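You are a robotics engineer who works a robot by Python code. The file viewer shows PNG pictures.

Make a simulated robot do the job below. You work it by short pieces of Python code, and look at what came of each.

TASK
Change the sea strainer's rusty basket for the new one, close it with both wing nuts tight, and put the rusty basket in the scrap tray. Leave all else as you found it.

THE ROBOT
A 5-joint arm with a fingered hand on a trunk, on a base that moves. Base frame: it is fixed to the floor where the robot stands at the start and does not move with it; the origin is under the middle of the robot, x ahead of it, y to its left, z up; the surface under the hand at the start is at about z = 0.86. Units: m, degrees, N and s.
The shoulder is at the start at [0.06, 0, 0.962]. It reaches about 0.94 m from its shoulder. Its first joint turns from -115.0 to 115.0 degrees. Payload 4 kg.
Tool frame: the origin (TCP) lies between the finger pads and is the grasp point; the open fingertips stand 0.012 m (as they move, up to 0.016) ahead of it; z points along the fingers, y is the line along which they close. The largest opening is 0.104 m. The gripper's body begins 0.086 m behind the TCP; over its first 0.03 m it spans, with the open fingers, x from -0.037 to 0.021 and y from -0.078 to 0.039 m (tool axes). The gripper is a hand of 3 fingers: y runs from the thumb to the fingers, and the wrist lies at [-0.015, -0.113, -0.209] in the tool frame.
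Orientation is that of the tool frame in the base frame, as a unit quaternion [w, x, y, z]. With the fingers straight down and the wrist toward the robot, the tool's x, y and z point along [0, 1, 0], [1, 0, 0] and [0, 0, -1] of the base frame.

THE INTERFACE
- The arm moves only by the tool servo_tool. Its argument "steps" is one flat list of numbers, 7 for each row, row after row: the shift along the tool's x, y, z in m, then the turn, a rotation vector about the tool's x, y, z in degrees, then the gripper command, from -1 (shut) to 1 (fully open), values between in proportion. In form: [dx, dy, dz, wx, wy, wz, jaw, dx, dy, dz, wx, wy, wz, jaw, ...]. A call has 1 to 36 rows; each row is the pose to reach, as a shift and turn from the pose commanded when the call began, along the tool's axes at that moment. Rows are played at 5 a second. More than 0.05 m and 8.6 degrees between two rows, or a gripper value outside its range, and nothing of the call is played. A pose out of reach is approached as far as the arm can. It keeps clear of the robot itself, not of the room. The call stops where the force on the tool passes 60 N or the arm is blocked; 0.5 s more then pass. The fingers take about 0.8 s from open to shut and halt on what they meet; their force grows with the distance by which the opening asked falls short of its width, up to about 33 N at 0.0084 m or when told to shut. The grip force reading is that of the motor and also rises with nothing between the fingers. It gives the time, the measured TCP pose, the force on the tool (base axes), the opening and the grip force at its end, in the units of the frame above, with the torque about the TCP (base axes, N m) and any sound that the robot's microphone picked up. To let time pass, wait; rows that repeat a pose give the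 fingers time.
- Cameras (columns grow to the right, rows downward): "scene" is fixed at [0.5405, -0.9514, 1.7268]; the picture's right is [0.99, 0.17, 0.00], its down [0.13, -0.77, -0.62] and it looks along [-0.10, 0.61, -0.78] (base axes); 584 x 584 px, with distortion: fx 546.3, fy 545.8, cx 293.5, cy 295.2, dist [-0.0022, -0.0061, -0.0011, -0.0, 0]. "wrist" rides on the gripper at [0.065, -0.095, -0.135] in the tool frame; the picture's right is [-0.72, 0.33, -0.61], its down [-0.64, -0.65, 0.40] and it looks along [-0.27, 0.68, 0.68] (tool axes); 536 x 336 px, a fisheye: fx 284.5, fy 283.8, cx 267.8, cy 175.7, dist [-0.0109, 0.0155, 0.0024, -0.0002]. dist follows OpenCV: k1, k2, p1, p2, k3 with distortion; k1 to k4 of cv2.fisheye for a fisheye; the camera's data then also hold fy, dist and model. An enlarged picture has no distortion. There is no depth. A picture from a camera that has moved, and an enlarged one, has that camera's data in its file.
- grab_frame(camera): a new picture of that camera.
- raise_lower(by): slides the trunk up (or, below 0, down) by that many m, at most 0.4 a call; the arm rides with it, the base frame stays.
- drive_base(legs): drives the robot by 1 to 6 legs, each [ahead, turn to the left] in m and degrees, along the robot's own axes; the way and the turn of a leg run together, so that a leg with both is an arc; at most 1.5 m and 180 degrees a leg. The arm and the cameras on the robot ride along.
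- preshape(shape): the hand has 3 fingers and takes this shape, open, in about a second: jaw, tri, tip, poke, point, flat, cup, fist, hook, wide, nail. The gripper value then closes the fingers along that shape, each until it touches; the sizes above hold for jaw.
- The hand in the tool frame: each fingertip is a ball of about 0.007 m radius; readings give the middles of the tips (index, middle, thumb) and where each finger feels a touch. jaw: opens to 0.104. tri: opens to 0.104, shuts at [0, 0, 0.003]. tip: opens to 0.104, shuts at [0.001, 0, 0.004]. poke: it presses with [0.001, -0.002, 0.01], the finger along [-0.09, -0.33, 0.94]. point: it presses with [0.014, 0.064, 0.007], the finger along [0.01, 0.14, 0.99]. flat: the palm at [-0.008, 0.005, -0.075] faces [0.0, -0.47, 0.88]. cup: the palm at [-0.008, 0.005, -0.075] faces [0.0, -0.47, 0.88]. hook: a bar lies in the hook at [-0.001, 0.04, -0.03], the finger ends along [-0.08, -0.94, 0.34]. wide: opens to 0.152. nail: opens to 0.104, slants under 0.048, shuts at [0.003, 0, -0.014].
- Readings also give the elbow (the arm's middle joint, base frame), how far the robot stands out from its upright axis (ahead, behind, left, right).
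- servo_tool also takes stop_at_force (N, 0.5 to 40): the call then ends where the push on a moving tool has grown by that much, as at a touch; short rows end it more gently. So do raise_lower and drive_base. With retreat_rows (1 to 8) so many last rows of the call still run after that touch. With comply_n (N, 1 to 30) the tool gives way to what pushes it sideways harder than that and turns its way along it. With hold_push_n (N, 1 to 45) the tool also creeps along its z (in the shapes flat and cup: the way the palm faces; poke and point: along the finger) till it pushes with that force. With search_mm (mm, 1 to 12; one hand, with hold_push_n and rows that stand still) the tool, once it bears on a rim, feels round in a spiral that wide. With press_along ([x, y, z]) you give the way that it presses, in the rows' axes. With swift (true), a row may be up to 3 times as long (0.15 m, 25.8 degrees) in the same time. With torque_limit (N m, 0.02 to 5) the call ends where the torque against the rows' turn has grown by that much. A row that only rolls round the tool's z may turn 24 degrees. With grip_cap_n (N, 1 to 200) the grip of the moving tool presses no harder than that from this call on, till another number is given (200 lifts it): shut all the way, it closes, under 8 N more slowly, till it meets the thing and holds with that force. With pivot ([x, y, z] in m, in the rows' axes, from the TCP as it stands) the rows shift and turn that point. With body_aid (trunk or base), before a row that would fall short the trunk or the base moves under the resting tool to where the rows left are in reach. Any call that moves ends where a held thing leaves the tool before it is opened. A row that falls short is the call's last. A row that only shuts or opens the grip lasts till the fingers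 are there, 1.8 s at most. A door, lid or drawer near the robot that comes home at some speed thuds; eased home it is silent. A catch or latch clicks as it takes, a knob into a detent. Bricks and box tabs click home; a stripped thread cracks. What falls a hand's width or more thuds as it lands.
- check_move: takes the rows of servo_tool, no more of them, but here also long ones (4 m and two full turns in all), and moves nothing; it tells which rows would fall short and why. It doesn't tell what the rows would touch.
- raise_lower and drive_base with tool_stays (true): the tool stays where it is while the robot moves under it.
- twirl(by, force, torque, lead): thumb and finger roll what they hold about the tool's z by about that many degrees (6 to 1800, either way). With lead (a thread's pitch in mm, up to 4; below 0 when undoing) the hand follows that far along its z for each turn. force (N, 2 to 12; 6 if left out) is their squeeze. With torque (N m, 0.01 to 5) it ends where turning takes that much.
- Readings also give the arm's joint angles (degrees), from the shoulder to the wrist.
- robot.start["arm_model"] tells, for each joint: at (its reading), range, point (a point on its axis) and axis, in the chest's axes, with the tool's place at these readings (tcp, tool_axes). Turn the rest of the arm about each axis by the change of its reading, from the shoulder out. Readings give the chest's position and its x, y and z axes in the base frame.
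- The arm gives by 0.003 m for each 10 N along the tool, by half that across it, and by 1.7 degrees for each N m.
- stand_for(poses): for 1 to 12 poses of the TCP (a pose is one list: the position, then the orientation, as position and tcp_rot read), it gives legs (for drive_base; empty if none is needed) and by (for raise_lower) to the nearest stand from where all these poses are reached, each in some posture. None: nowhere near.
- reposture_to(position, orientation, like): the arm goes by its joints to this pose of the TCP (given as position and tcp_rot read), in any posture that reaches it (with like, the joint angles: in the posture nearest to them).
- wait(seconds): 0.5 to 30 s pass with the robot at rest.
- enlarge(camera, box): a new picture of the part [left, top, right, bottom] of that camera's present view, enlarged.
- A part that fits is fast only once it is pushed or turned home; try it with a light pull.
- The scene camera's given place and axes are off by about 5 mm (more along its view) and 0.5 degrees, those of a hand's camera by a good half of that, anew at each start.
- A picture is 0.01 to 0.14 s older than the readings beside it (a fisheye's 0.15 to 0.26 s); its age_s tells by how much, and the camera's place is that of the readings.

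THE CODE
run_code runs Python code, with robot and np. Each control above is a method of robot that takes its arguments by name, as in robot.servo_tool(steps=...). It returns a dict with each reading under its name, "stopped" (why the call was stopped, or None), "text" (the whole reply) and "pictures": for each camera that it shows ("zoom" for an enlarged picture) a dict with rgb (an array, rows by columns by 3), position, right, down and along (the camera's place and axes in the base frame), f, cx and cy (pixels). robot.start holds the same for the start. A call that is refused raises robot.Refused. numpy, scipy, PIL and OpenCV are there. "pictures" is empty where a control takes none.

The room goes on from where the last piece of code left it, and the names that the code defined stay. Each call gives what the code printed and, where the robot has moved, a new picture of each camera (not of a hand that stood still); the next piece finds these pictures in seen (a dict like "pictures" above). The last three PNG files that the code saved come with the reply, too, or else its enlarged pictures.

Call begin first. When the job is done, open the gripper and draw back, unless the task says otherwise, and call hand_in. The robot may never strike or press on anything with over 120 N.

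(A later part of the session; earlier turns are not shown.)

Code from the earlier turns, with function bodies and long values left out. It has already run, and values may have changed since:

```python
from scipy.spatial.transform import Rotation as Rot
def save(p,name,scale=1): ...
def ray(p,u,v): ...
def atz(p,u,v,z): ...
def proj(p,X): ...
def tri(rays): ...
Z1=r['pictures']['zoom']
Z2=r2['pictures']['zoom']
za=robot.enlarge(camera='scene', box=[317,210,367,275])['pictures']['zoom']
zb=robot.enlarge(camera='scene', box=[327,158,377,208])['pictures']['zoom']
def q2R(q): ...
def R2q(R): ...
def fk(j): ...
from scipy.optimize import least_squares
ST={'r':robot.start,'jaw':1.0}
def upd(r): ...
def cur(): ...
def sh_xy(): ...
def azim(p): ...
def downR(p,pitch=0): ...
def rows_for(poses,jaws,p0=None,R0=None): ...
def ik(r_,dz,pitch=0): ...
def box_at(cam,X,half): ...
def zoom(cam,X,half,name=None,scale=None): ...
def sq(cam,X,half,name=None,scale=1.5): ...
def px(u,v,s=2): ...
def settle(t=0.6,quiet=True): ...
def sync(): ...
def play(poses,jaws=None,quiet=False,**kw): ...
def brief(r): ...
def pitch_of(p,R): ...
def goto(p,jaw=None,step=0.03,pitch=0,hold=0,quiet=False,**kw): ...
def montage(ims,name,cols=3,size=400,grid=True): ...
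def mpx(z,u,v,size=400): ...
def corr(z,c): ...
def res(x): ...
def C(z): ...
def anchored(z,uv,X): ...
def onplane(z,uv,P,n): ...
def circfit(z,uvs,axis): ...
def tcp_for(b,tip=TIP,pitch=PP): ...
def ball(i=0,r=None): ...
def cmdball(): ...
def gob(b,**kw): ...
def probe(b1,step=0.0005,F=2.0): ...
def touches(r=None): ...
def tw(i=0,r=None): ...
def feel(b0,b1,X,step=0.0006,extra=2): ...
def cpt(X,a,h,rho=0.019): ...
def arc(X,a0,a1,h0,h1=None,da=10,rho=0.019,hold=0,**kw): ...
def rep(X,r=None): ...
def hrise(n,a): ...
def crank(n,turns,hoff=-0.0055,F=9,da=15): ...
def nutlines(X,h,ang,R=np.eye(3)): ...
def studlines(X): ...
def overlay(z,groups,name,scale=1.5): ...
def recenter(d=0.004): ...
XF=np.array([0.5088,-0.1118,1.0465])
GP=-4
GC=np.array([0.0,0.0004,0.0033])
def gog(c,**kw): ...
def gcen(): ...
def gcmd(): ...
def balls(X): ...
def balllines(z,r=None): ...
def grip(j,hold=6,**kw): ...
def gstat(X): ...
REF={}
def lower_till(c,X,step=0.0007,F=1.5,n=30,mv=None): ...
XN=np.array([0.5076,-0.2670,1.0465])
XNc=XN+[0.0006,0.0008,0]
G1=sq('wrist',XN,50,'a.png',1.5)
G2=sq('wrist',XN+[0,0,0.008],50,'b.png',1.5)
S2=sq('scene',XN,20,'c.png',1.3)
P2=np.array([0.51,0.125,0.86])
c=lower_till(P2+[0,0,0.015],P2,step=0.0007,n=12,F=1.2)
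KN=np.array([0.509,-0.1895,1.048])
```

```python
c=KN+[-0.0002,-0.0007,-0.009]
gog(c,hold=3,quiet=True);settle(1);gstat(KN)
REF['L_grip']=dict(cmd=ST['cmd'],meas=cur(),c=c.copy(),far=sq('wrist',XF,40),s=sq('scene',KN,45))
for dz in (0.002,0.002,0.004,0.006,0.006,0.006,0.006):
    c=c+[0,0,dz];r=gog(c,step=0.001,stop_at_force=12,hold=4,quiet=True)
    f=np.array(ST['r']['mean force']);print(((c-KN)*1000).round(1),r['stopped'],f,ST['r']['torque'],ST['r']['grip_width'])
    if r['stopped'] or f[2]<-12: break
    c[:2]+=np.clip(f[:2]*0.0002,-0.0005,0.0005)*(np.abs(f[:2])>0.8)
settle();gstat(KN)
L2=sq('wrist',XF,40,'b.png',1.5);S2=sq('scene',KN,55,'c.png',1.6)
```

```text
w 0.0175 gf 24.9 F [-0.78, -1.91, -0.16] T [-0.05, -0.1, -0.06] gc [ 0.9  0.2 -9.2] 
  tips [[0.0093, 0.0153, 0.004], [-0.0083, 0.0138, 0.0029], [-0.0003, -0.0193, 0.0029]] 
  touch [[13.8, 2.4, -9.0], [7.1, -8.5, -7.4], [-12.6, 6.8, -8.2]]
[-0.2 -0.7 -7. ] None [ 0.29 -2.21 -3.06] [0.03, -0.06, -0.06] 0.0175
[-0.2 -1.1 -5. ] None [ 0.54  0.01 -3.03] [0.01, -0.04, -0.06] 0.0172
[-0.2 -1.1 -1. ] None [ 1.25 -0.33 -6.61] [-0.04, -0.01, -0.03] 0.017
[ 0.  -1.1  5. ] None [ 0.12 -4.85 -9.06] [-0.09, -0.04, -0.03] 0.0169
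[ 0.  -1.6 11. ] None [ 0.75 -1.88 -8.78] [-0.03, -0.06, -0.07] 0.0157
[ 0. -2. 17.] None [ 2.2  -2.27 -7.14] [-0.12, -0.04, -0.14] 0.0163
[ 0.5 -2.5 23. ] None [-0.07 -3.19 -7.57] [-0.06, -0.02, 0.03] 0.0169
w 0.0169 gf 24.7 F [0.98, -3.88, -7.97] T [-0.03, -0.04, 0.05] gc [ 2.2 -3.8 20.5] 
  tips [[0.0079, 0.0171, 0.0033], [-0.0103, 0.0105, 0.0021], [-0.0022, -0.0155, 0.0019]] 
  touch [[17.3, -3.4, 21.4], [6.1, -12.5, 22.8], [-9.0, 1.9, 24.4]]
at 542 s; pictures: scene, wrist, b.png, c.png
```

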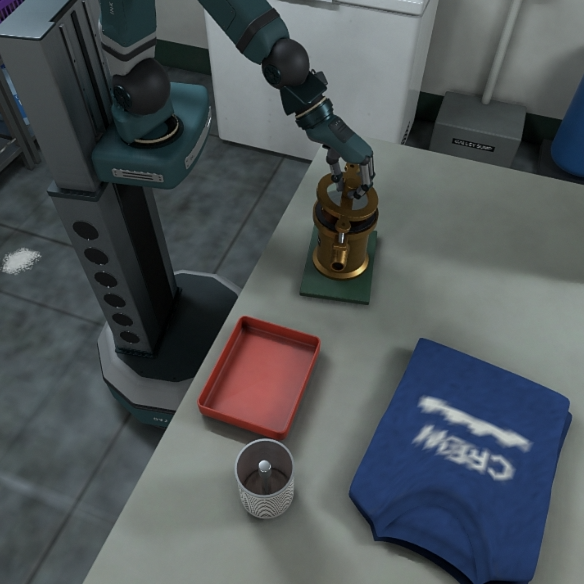

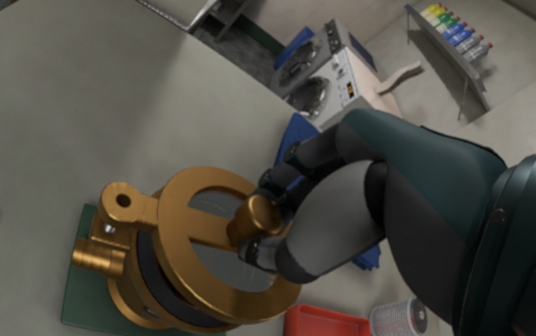

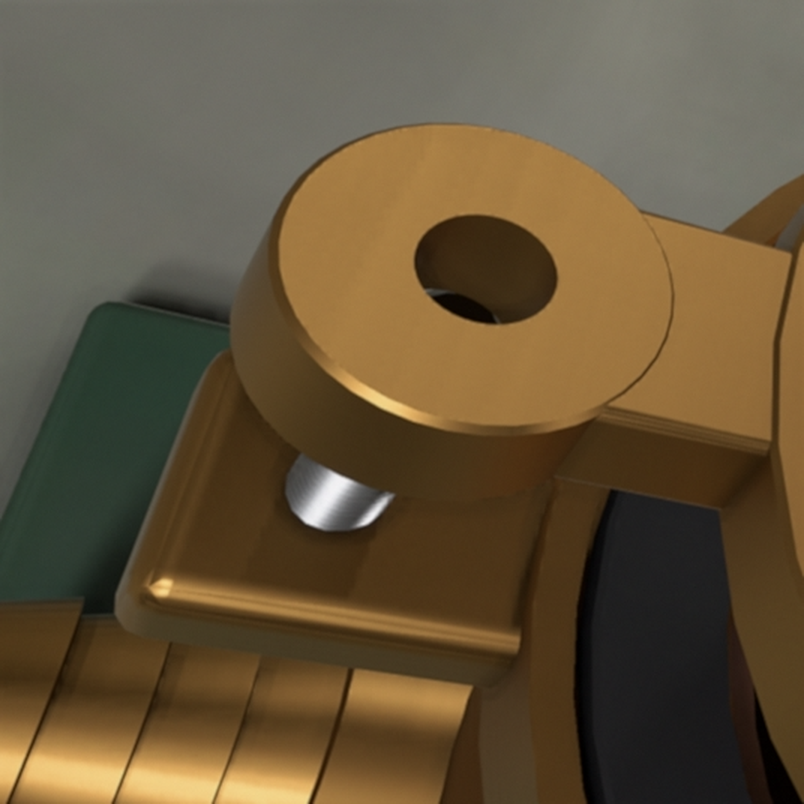

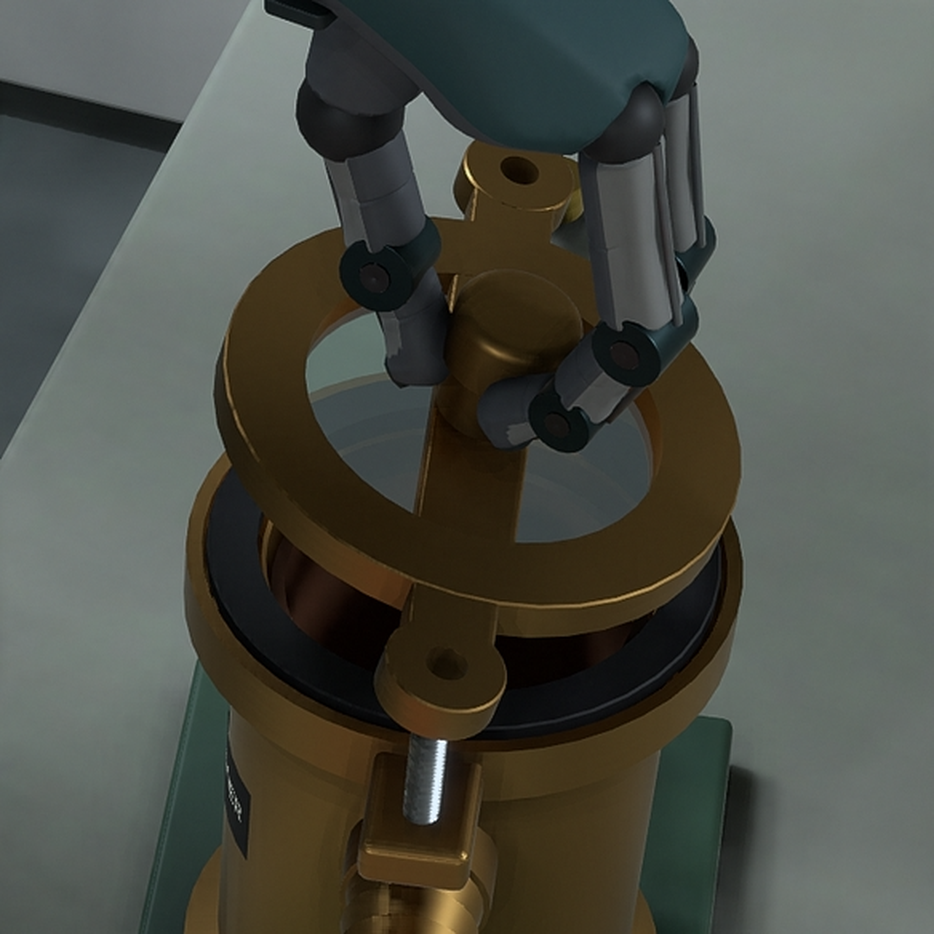

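```python
for dz in (0.002,0.002,0.003,0.004):
    c=c+[0,0,dz];r=gog(c,step=0.001,stop_at_force=10,hold=5,quiet=True)
    f=np.array(ST['r']['mean force']);print(((c-KN)*1000).round(1),r['stopped'],f,ST['r']['torque'],ST['r']['grip_width'])
    if r['stopped'] or f[2]<-12: break
settle(1.5);gstat(KN)
L2=sq('wrist',KN+[0,0.03,0.02],100,'b.png',1.7);S2=sq('scene',KN,55,'c.png',1.6)
```

```text
[ 0.5 -3.  25. ] None [ 0.05  0.37 -6.46] [-0.08, -0.02, -0.02] 0.016
[ 0.5 -3.  27. ] None [-0.1   0.13 -6.51] [-0.05, -0.01, 0.02] 0.0159
[ 0.5 -3.  30. ] None [-0.01  0.14 -6.75] [-0.06, 0.0, -0.03] 0.0159
[ 0.5 -3.  34. ] None [ 0.03 -0.21 -6.57] [-0.04, 0.0, -0.03] 0.0159
w 0.0159 gf 25.3 F [-0.08, 0.2, -6.39] T [-0.04, -0.01, -0.03] gc [ 0.2 -1.4 33.5] 
  tips [[0.0079, 0.0171, 0.0033], [-0.0102, 0.0099, 0.0029], [-0.0012, -0.0156, 0.002]] 
  touch [[15.2, -0.6, 34.9], [3.4, -9.8, 34.3], [-11.9, 4.6, 37.2]]
at 550 s; pictures: scene, wrist, b.png, c.png
```

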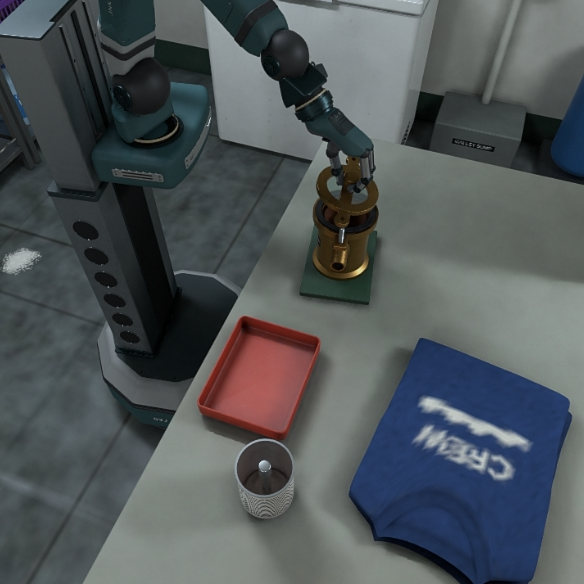

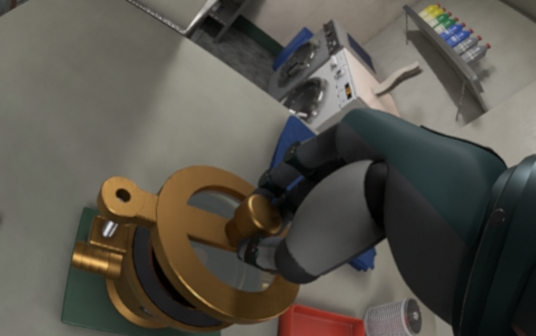

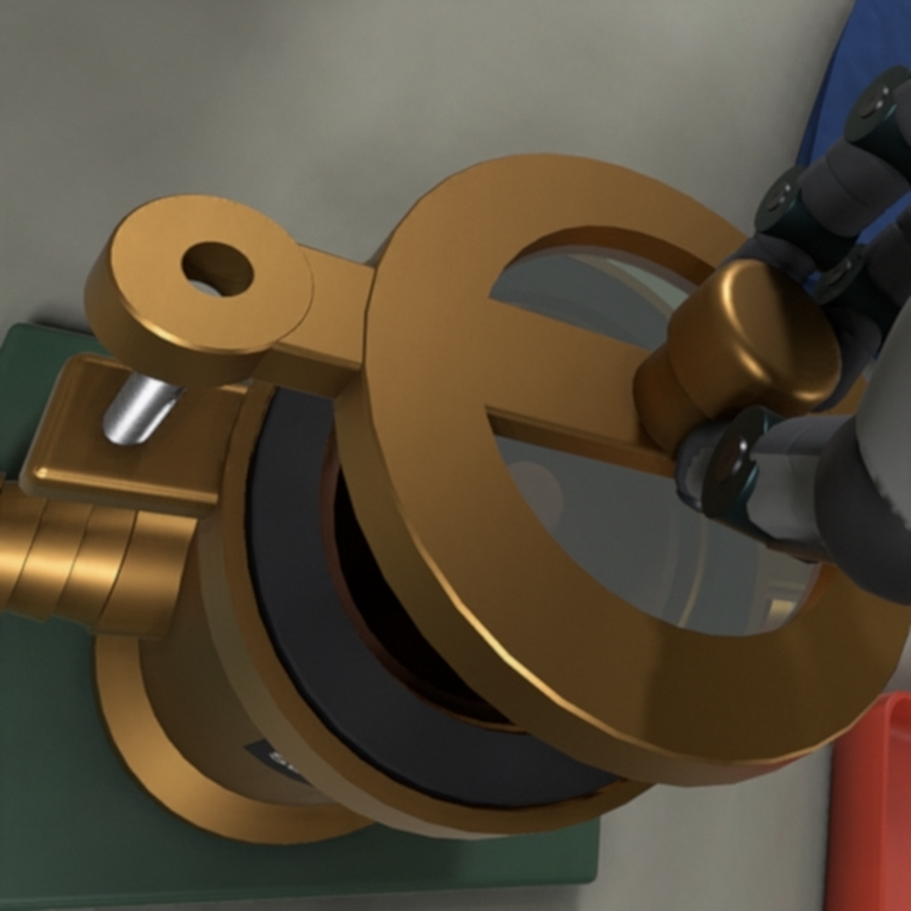

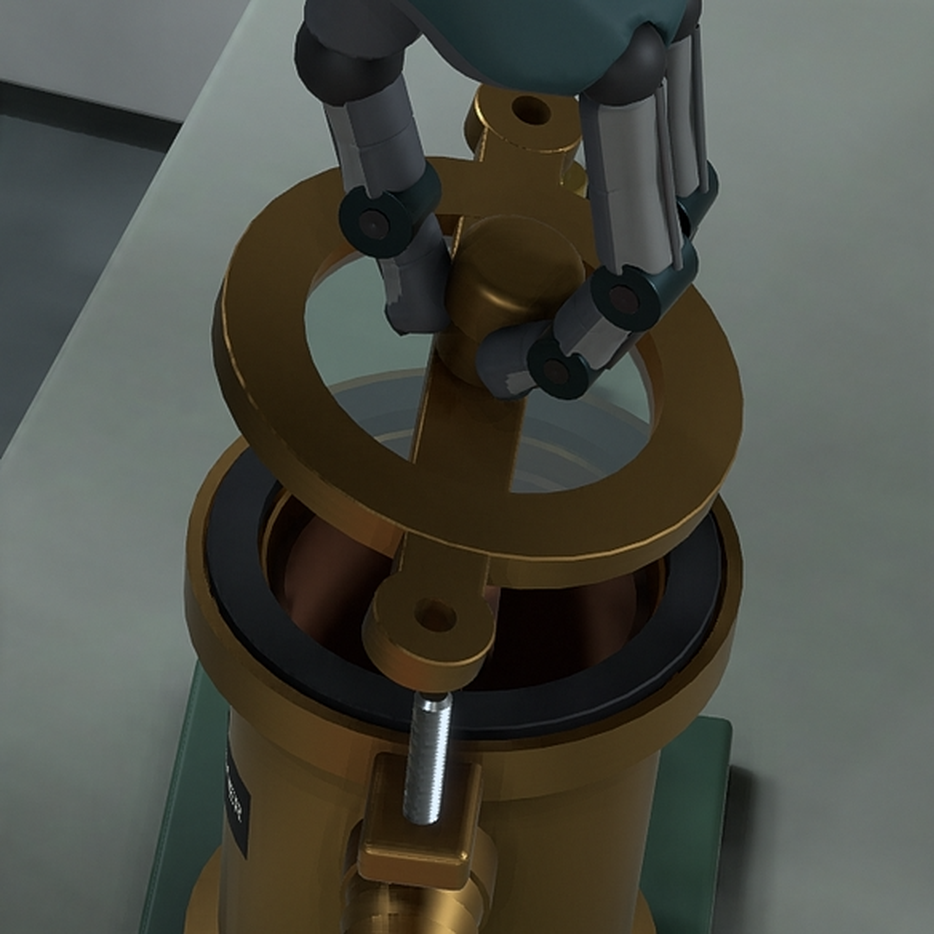

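```python
XF=np.array([0.5090,-0.1116,1.0468]);XN=np.array([0.5085,-0.2672,1.0468]);KN=(XF+XN)/2+[0,0,0.001]
SOB=[(zb,(288,152),XF),(za,(292,158),XN),(Z1,(281,155),KN)]
def res(x):
    out=[]
    for z,uv,X in SOB:
        o,d=ray(corr(z,x),*uv);out+=list(np.cross(d,X-o)/0.0004)
    return np.array(out+list(x[:3]/0.005)+list(x[3:]/np.radians(0.5)))
s=least_squares(res,np.zeros(6));SC=s.x;print(SC[:3]*1000,np.degrees(SC[3:]),res(SC)[:9]*0.4)
def CS(z): return corr(z,SC)
LF=dict(far=(0,0.078,-0.0005),near=(0,-0.078,-0.0005),knob=(0,0,0.0215),cFL=(-0.0105,0.0385,0),cFR=(0.0105,0.0385,0),cNL=(-0.0105,-0.0385,0),cNR=(0.0105,-0.0385,0))
def fitlid(obs,p0,R0=np.eye(3)):
    def res(x):
        R=Rot.from_rotvec(x[3:]).as_matrix()@R0;out=[]
        for z,uv,k in obs:
            o,d=ray(z,*uv);out+=list(np.cross(d,x[:3]+R@np.array(LF[k])-o))
        return np.array(out)*1000
    s=least_squares(res,np.r_[p0,0,0,0]);R=Rot.from_rotvec(s.x[3:]).as_matrix()@R0
    print('lid',s.x[:3].round(4),'rotvec',np.degrees(Rot.from_matrix(R).as_rotvec()).round(1),'res',np.linalg.norm(s.fun.reshape(-1,3),axis=1).round(1))
    return s.x[:3],R
w=C(L2);sc=CS(S2)
obs=[(w,px(218,269,1.7),'far'),(w,px(780,335,1.7),'knob'),(w,px(489,297,1.7),'cFR'),(w,px(485,403,1.7),'cFL'),
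(sc,px(531,110,1.6),'far'),(sc,px(436,615,1.6),'near'),(sc,px(520,262,1.6),'knob'),(sc,px(416,462,1.6),'cNL'),(sc,px(510,492,1.6),'cNR')]
pl,Rl=fitlid(obs,KN+[0,0,0.02])
p,R=cur();print('in tool',R.T@(pl-p),'up in tool',R.T@Rl[:,2], 'level would be',downR(p,GP).T@[0,0,1])
```

```text
[-0.26010009  3.95438714  0.60221549] [-0.22930582 -0.10728064 -0.1299003 ] [ 0.92016201  0.12087613  0.10733695  0.7060725   0.06940696  0.03684085
 -1.64970019 -0.19482794 -0.14242099]
lid [ 0.5092 -0.1892  1.0725] rotvec [ 2.5 13.5 -0.8] res [0.8 2.5 0.8 1.  1.  0.9 2.3 0.9 1.1]
in tool [ 0.0015724  -0.000914    0.01230752] up in tool [ 0.05682909  0.3001344  -0.9522026 ] level would be [ 0.          0.06975647 -0.99756405]
at 550 s; pictures: none, as the robot has not moved
```

```python
P3=np.array([0.68,0.06,0.86])
gog(KN+[0,0,0.085],step=0.008,quiet=True);settle();gstat(KN)
GP=-17.5
gog(KN+[0,0,0.085],quiet=True,hold=2)
gog([P3[0],P3[1],1.13],step=0.012,quiet=True);settle();gstat(P3)
gog(P3+[0,0,0.07],step=0.012,quiet=True,stop_at_force=6);print(ST['last']['stopped']);settle();gstat(P3)
L3=sq('wrist',gcen()+[0,0.03,0],110,'b.png',1.7);S3=sq('scene',gcen(),50,'c.png',1.6)
```

```text
w 0.0158 gf 24.5 F [-0.03, -0.33, -6.66] T [-0.04, 0.01, 0.05] gc [-1.   2.8 84.8] 
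  tips [[0.0085, 0.0161, 0.0045], [-0.0088, 0.0094, 0.0015], [-0.0002, -0.0166, 0.0018]] 
  touch [[12.7, 5.5, 86.1], [0.4, -5.5, 87.0], [-14.2, 10.2, 87.7]]
w 0.0155 gf 25.2 F [0.15, 0.01, -6.65] T [-0.06, 0.0, -0.01] gc [ -0.3   1.6 270.1] 
  tips [[0.0097, 0.0166, 0.0037], [-0.0091, 0.0092, 0.003], [-0.0002, -0.0166, 0.0018]] 
  touch [[9.6, 10.6, 273.7], [5.1, -3.6, 272.7], [-14.5, 1.9, 269.7]]
None
w 0.0154 gf 25.7 F [0.05, -0.18, -6.65] T [-0.06, -0.02, 0.01] gc [-0.7  1.5 69.8] 
  tips [[0.0089, 0.0158, 0.0042], [-0.0093, 0.0073, 0.0022], [-0.0002, -0.0166, 0.0018]] 
  touch [[9.3, 11.2, 72.6], [4.6, -3.5, 72.5], [-14.8, 1.6, 69.1]]
at 569 s; pictures: scene, wrist, b.png, c.png
```

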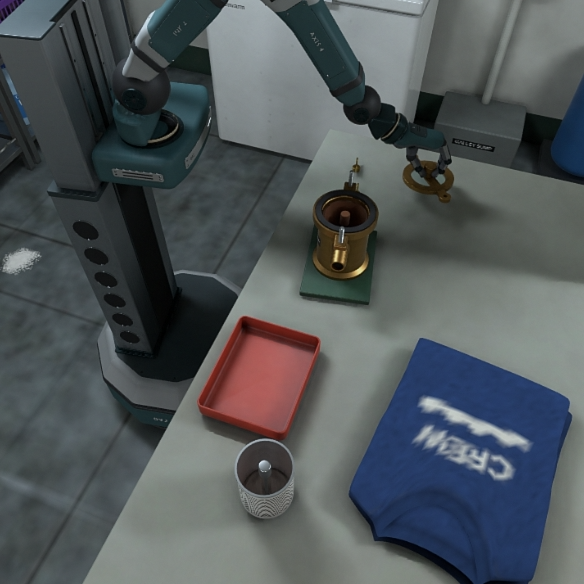

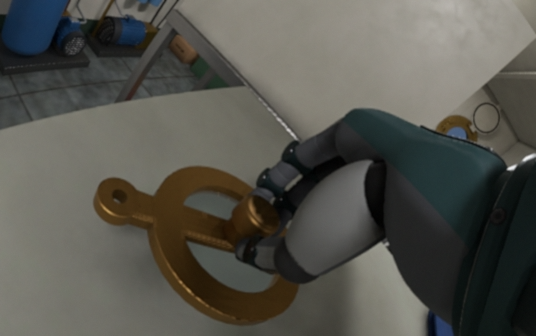

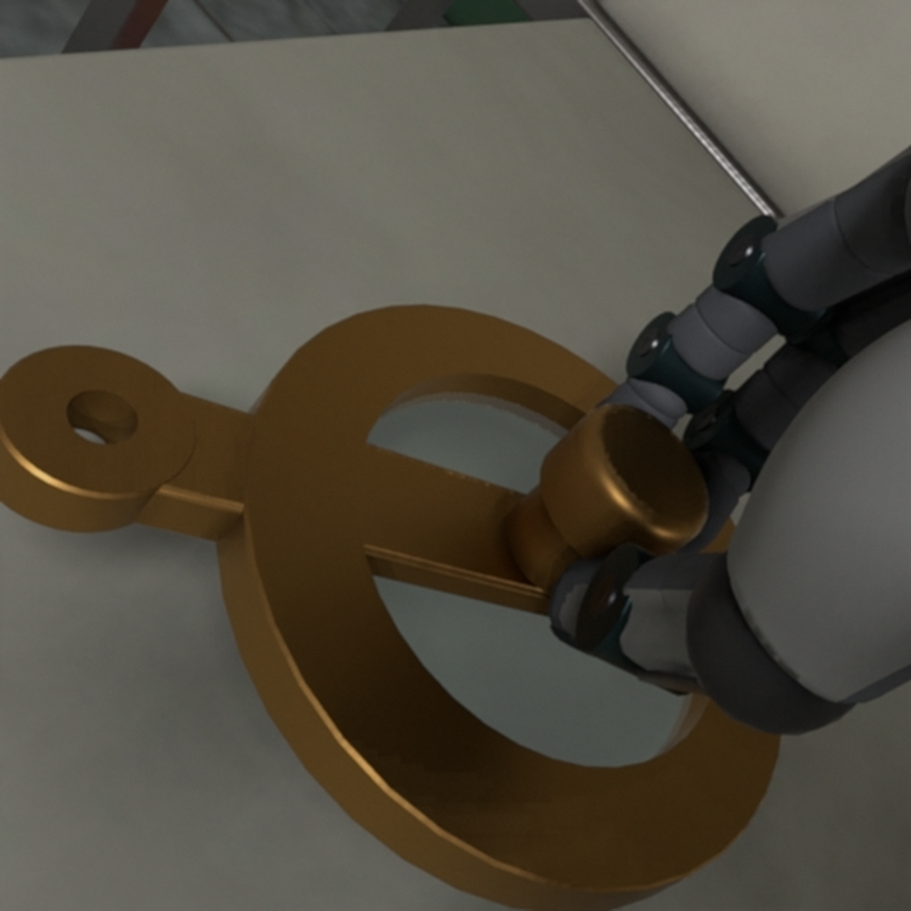

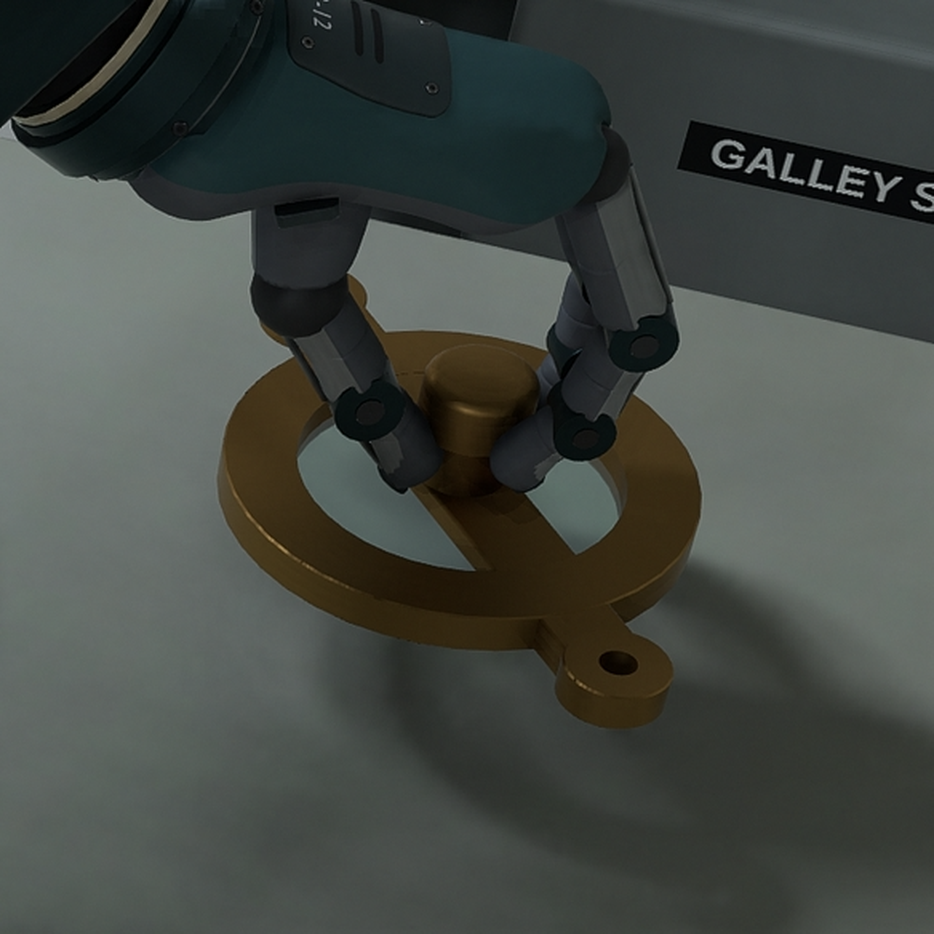

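```python
w=C(L3);sc=CS(S3)
obs=[(w,px(102,417,1.7),'far'),(w,px(652,470,1.7),'knob'),(w,px(367,445,1.7),'cFR'),(w,px(364,546,1.7),'cFL'),
(sc,px(618,662,1.6),'near'),(sc,px(480,375,1.6),'knob'),(sc,px(492,570,1.6),'cNL'),(sc,px(575,553,1.6),'cNR')]
pl,Rl=fitlid(obs,gcen()-[0,0,0.012],Rot.from_euler('z',28,degrees=True).as_matrix())
p,R=cur();print('in tool',R.T@(pl-p),'up in tool',R.T@Rl[:,2],'up',Rl[:,2],'yaw',np.degrees(np.arctan2(Rl[1,0],Rl[0,0])),np.degrees(azim(p)))
c=P3+[0,0,0.042];gog(c,step=0.004,quiet=True,stop_at_force=4);print(ST['last']['stopped'])
for k in range(25):
    c=c-[0,0,0.001];r=gog(c,hold=3,quiet=True);f=np.array(r['mean force'])
    if f[2]>-5.5: print(((c-P3)*1000).round(1),f,r['torque'])
    if f[2]>0.5: break
settle();gstat(P3)
L3=sq('wrist',gcen()+[0,0.03,0],110,'b.png',1.7);S3=sq('scene',gcen(),50,'c.png',1.6)
```

```text
lid [0.6747 0.0666 0.9193] rotvec [ 0.1  6.1 30. ] res [0.9 3.5 0.2 1.7 0.5 1.6 2.5 1.6]
in tool [ 0.00538833 -0.00677977  0.01203049] up in tool [ 0.01715401  0.39966079 -0.91650259] up [0.10241981 0.02490525 0.99442944] yaw 30.089349454319688 4.341355127747901
None
[ 0.  0. 23.] [ 0.15  0.03 -4.55] [0.02, -0.03, 0.0]
[ 0.  0. 22.] [ 1.15 -0.27 -2.88] [0.0, -0.04, 0.02]
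[ 0.  0. 21.] [-0.46  0.12 -0.4 ] [0.0, -0.04, -0.04]
[ 0.  0. 20.] [ 0.03 -0.11  2.05] [0.04, -0.01, 0.01]
w 0.0151 gf 24.4 F [0.45, 0.17, 2.23] T [0.04, -0.04, -0.03] gc [ 0.3  1.8 22.4] 
  tips [[0.0089, 0.0158, 0.0042], [-0.0089, 0.0081, 0.0029], [-0.0001, -0.0164, 0.0023]] 
  touch [[11.4, 11.0, 27.0], [5.9, -3.4, 25.3], [-14.1, 2.2, 21.6]]
at 592 s; pictures: scene, wrist, b.png, c.png
```

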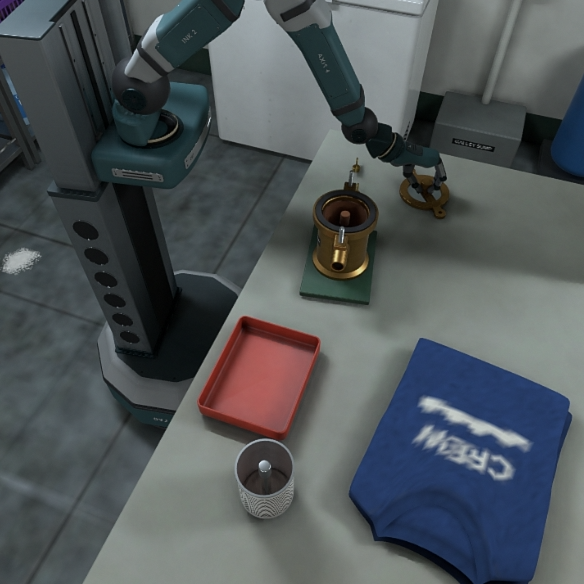

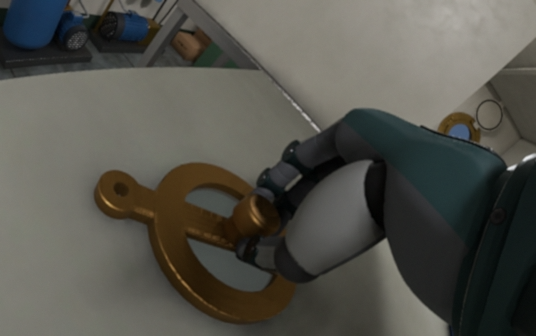

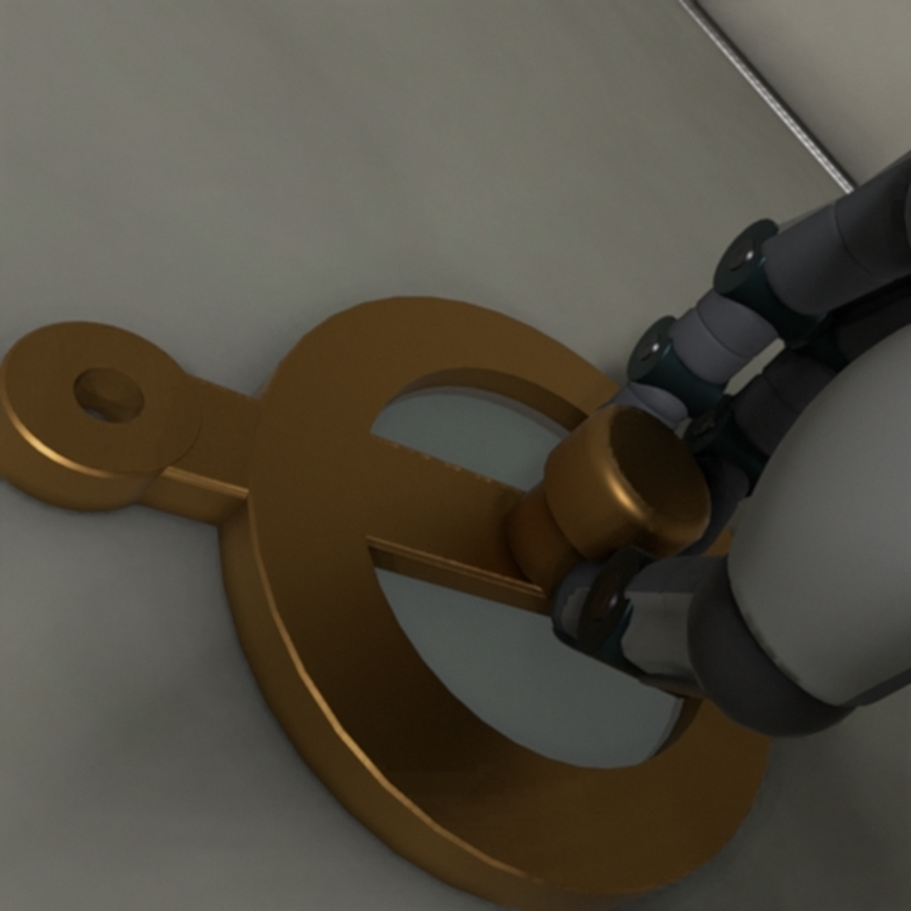

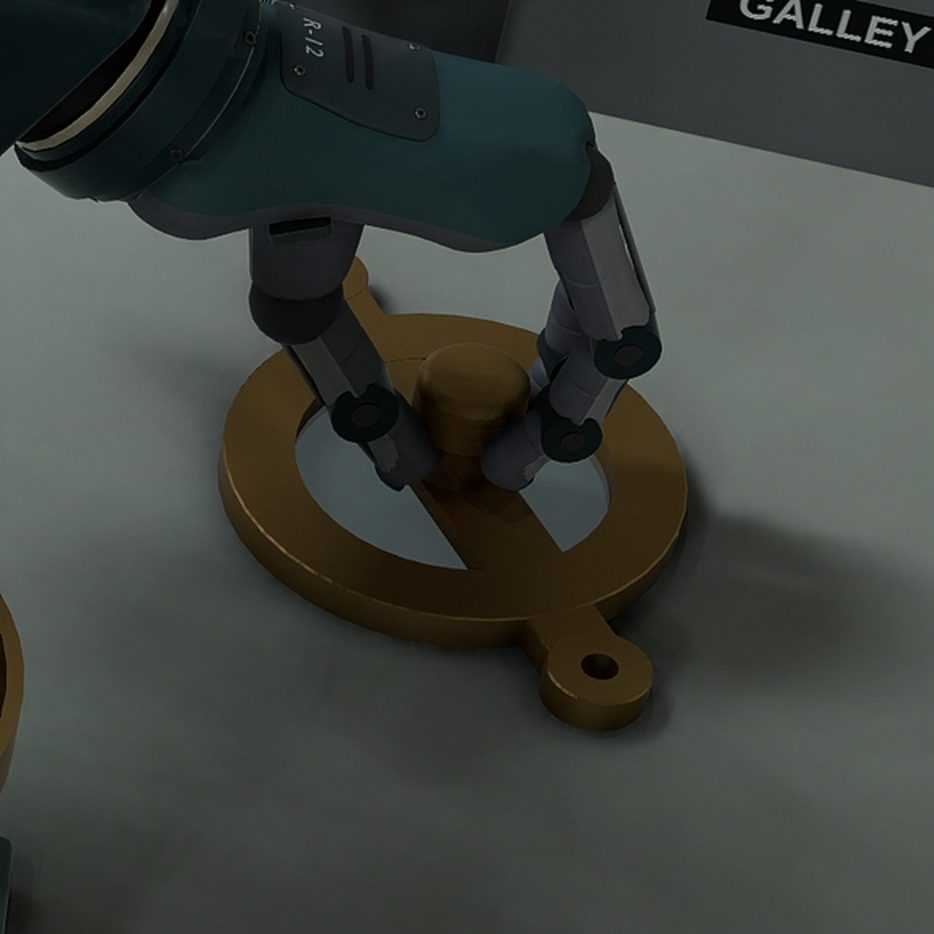

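```python
def gposes(cs): 
    out=[]
    for c_ in cs:
        p=tcp_for(c_,GC,GP);out.append((p,downR(p,GP)))
    return out
REF['L_put']=dict(cmd=ST['cmd'],c=c.copy())
js=[-0.7,-0.62,-0.55,-0.48,-0.4,-0.33,-0.26,-0.2,-0.15,-0.15,-0.15]
play(gposes([c+[0,0,0.001+0.0005*k] for k in range(len(js))]),js,quiet=True);settle();gstat(P3)
gog(P3+[0,0,0.08],step=0.008,quiet=True,stop_at_force=3);print(ST['last']['stopped'])
GP=-4
gog(P3+[0,0,0.26],jaw=0.3,quiet=True)
gog(KN+[0.02,-0.04,0.06],quiet=True);settle()
B1=sq('wrist',KN-[0,0,0.04],70,'a.png',1.7)
gog(KN+[0.07,-0.09,0.07],quiet=True);settle()
B2=sq('wrist',KN-[0,0,0.04],70,'b.png',1.7)
B3=sq('scene',KN-[0,0,0.03],42,'c.png',1.6)
```

```text
w 0.0433 gf 0.1 F [0.08, 0.09, 0.28] T [0.0, 0.01, 0.02] gc [-0.2  1.6 26. ] 
  tips [[0.0084, 0.0289, 0.0042], [-0.0084, 0.0293, 0.0033], [-0.0002, -0.03, 0.0031]] 
  touch [None, None, None]
None
at 605 s; pictures: scene, wrist, a.png, b.png, c.png
```

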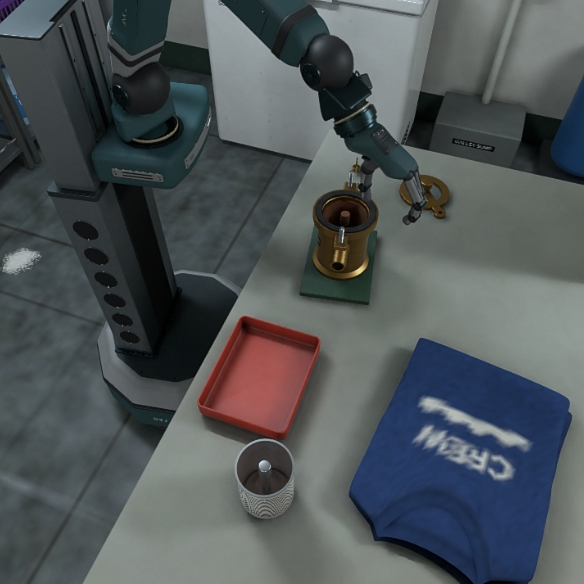

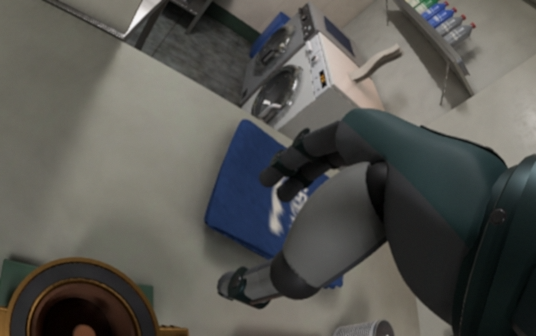

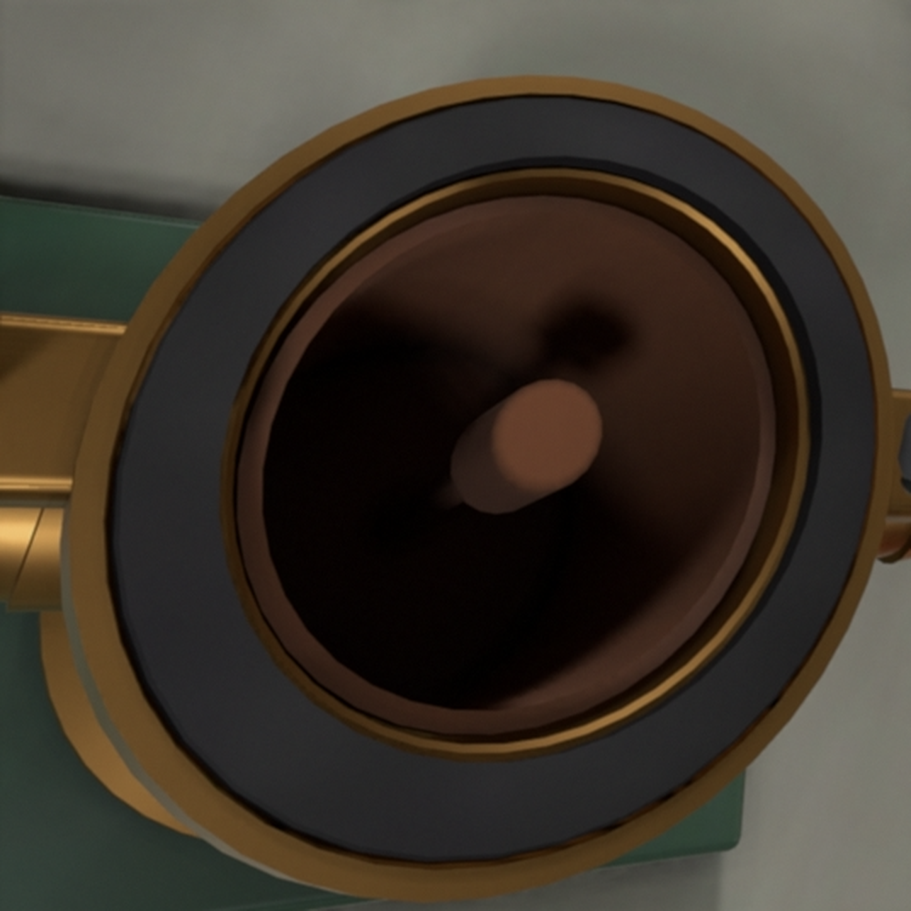

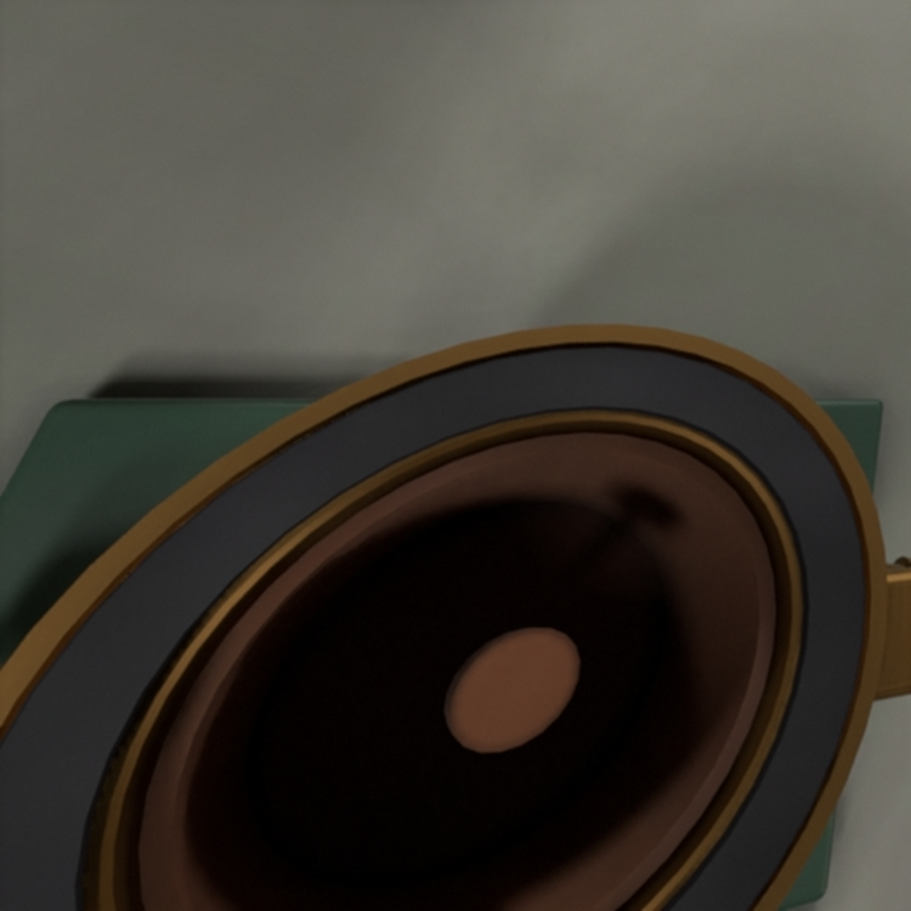

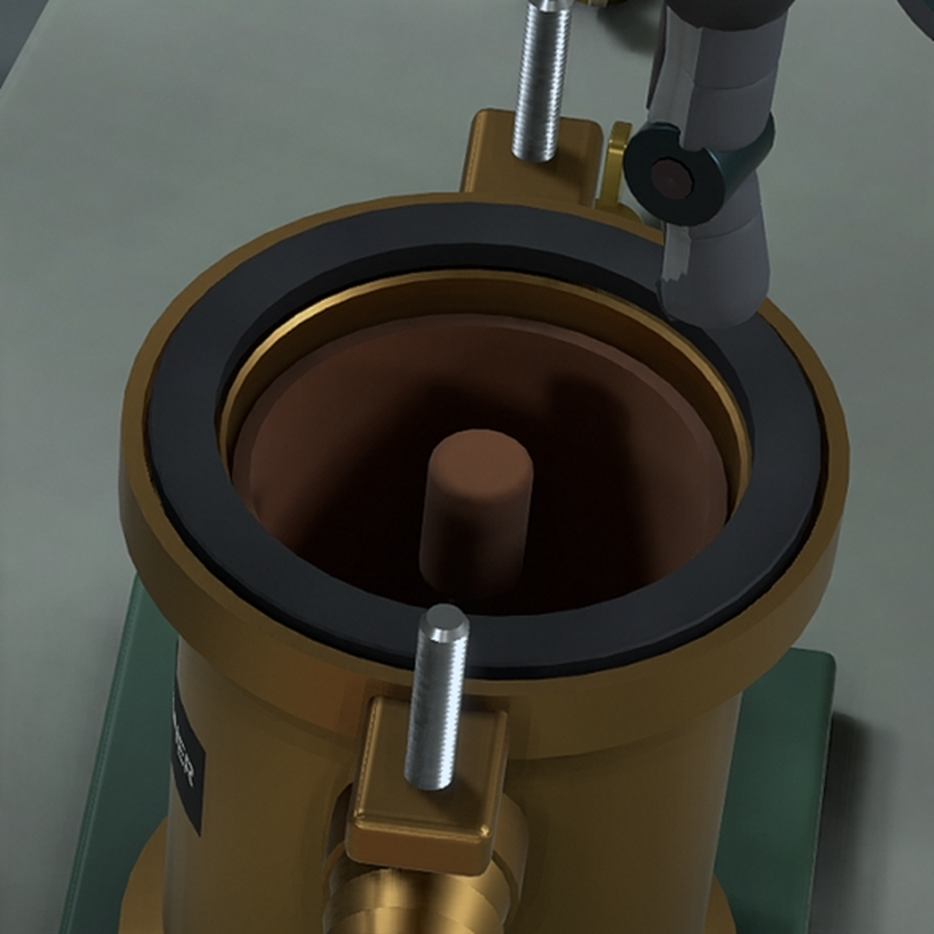

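```python
H,e=tri([ray(C(B1),*px(547,434,1.7)),ray(C(B2),*px(514,689,1.7)),ray(CS(B3),*px(481,459,1.6))]);print('handle',H,e)
def circ3(views,c0,r0):
    def res(x): return [np.linalg.norm(atz(z,*uv,x[2])[:2]-x[:2])-x[3] for z,uvs in views for uv in uvs]
    s=least_squares(res,np.r_[c0,r0]);return s.x.round(4),round(np.abs(s.fun).max()*1000,1)
P=lambda L,s:[px(*u,s) for u in L]
print('basket rim outer',circ3([(C(B1),P([(237,500),(280,350),(400,235),(545,196),(700,260),(775,420),(720,600),(480,735),(300,665)],1.7)),(C(B2),P([(140,850),(250,610),(420,475),(590,433),(740,495),(775,610),(700,810)],1.7)),(CS(B3),P([(234,470),(320,355),(470,313),(640,358),(728,490)],1.6))],H,0.04))
print('bore',circ3([(C(B1),P([(228,500),(300,295),(545,175),(720,235),(800,420),(740,610),(480,752)],1.7)),(C(B2),P([(590,418),(740,470),(792,600),(230,610)],1.7)),(CS(B3),P([(226,430),(300,318),(480,275),(660,330),(745,450)],1.6))],H,0.04))
print('gasket inner top',circ3([(C(B1),P([(220,500),(545,157),(822,420),(480,762),(740,225)],1.7)),(CS(B3),P([(215,420),(480,242),(755,440),(500,615),(300,555),(700,535)],1.6))],H,0.04))
print('handle r',np.linalg.norm(atz(CS(B3),*px(428,470,1.6),H[2])-atz(CS(B3),*px(533,470,1.6),H[2]))/2)
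print('handle bottom', onplane(CS(B3),px(470,600,1.6),H-[0,0.008,0],np.array([0,1,0.])))
z2=CS(Z2)
for zz in (0.96,0.98,0.99,1.0): print(zz,atz(z2,289,238,zz),np.linalg.norm(atz(z2,115,250,zz)-atz(z2,465,250,zz)))
```

```text
handle [ 0.50818497 -0.19005135  1.00840453] [np.float64(0.00060881227308585), np.float64(0.0008182759303946746), np.float64(0.00029667301951404246)]
basket rim outer (array([ 0.5086, -0.1906,  1.0035,  0.0422]), np.float64(1.3))
bore (array([ 0.5085, -0.1905,  1.0109,  0.0441]), np.float64(1.0))
gasket inner top (array([ 0.5082, -0.1907,  1.0174,  0.0455]), np.float64(1.6))
handle r 0.00889996661194363
handle bottom [ 0.50925718 -0.19805135  0.98262023]
0.96 [ 0.45080183 -0.67602766  0.96      ] 0.0857104250152426
0.98 [ 0.45315552 -0.68330909  0.98      ] 0.08346632548332379
0.99 [ 0.45433236 -0.68694981  0.99      ] 0.0823442757173644
1.0 [ 0.4555092  -0.69059052  1.        ] 0.08122222595140494
at 605 s; pictures: none, as the robot has not moved
```

```python
H=np.array([0.5085,-0.1900,1.008])
gog(H+[0,0,0.07],jaw=-0.53,quiet=True);gog(H+[0,0,0.025],quiet=True,step=0.015);print(recenter())
gog(H+[0,0,-0.011],step=0.003,stop_at_force=3,hold=2);settle();print(balls(H),(gcen()-H)*1000)
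sq('wrist',H,60,'a.png',1.5)
r=grip(-1,8,grip_cap_n=6);settle(0.8);gstat(H)
r=grip(-1,5,grip_cap_n=12);settle(0.8);gstat(H)
HB1=sq('wrist',H,60,'b.png',1.5);sq('scene',H,40,'c.png',1.5)
```

```text
(array([-0.4,  0.9, -0.4]), array([0.7, 0.5, 0.7]))
t 616.4 pos [0.5079, -0.1884, 1.0009] F [-0.7, 1.3, 0.3] T [-0.01, -0.04, -0.02] w 0.0259 gf 0.0 stop None
   > mean force: [-0.2, 0.58, 0.97]
   > touch: [-, [-0.0094, 0.0385, -0.0021], -]
[[20.9, 1.9, -10.4], [12.8, -15.0, -10.4], [-18.3, 9.8, -11.3]] [ -0.0193411    1.33873689 -10.36260277]
w 0.0121 gf 4.3 F [0.22, 0.21, -0.08] T [0.02, 0.03, -0.01] gc [  1.6   0.7 -13.2] 
  tips [[0.0087, 0.0088, 0.0041], [-0.008, 0.0092, 0.0037], [-0.0005, -0.0165, 0.0031]] 
  touch [[8.4, 4.3, -12.6], [4.1, -5.3, -13.7], [-8.6, 5.6, -13.5]]
w 0.0102 gf 8.6 F [-0.31, 0.05, -0.14] T [-0.02, 0.03, 0.03] gc [  1.5   0.7 -13.2] 
  tips [[0.0087, 0.0088, 0.0041], [-0.0093, 0.0083, 0.0038], [-0.0009, -0.0153, 0.0026]] 
  touch [[8.3, 3.7, -12.5], [2.6, -6.7, -13.6], [-9.1, 6.0, -13.5]]
at 622 s; pictures: scene, wrist, a.png, b.png, c.png
```

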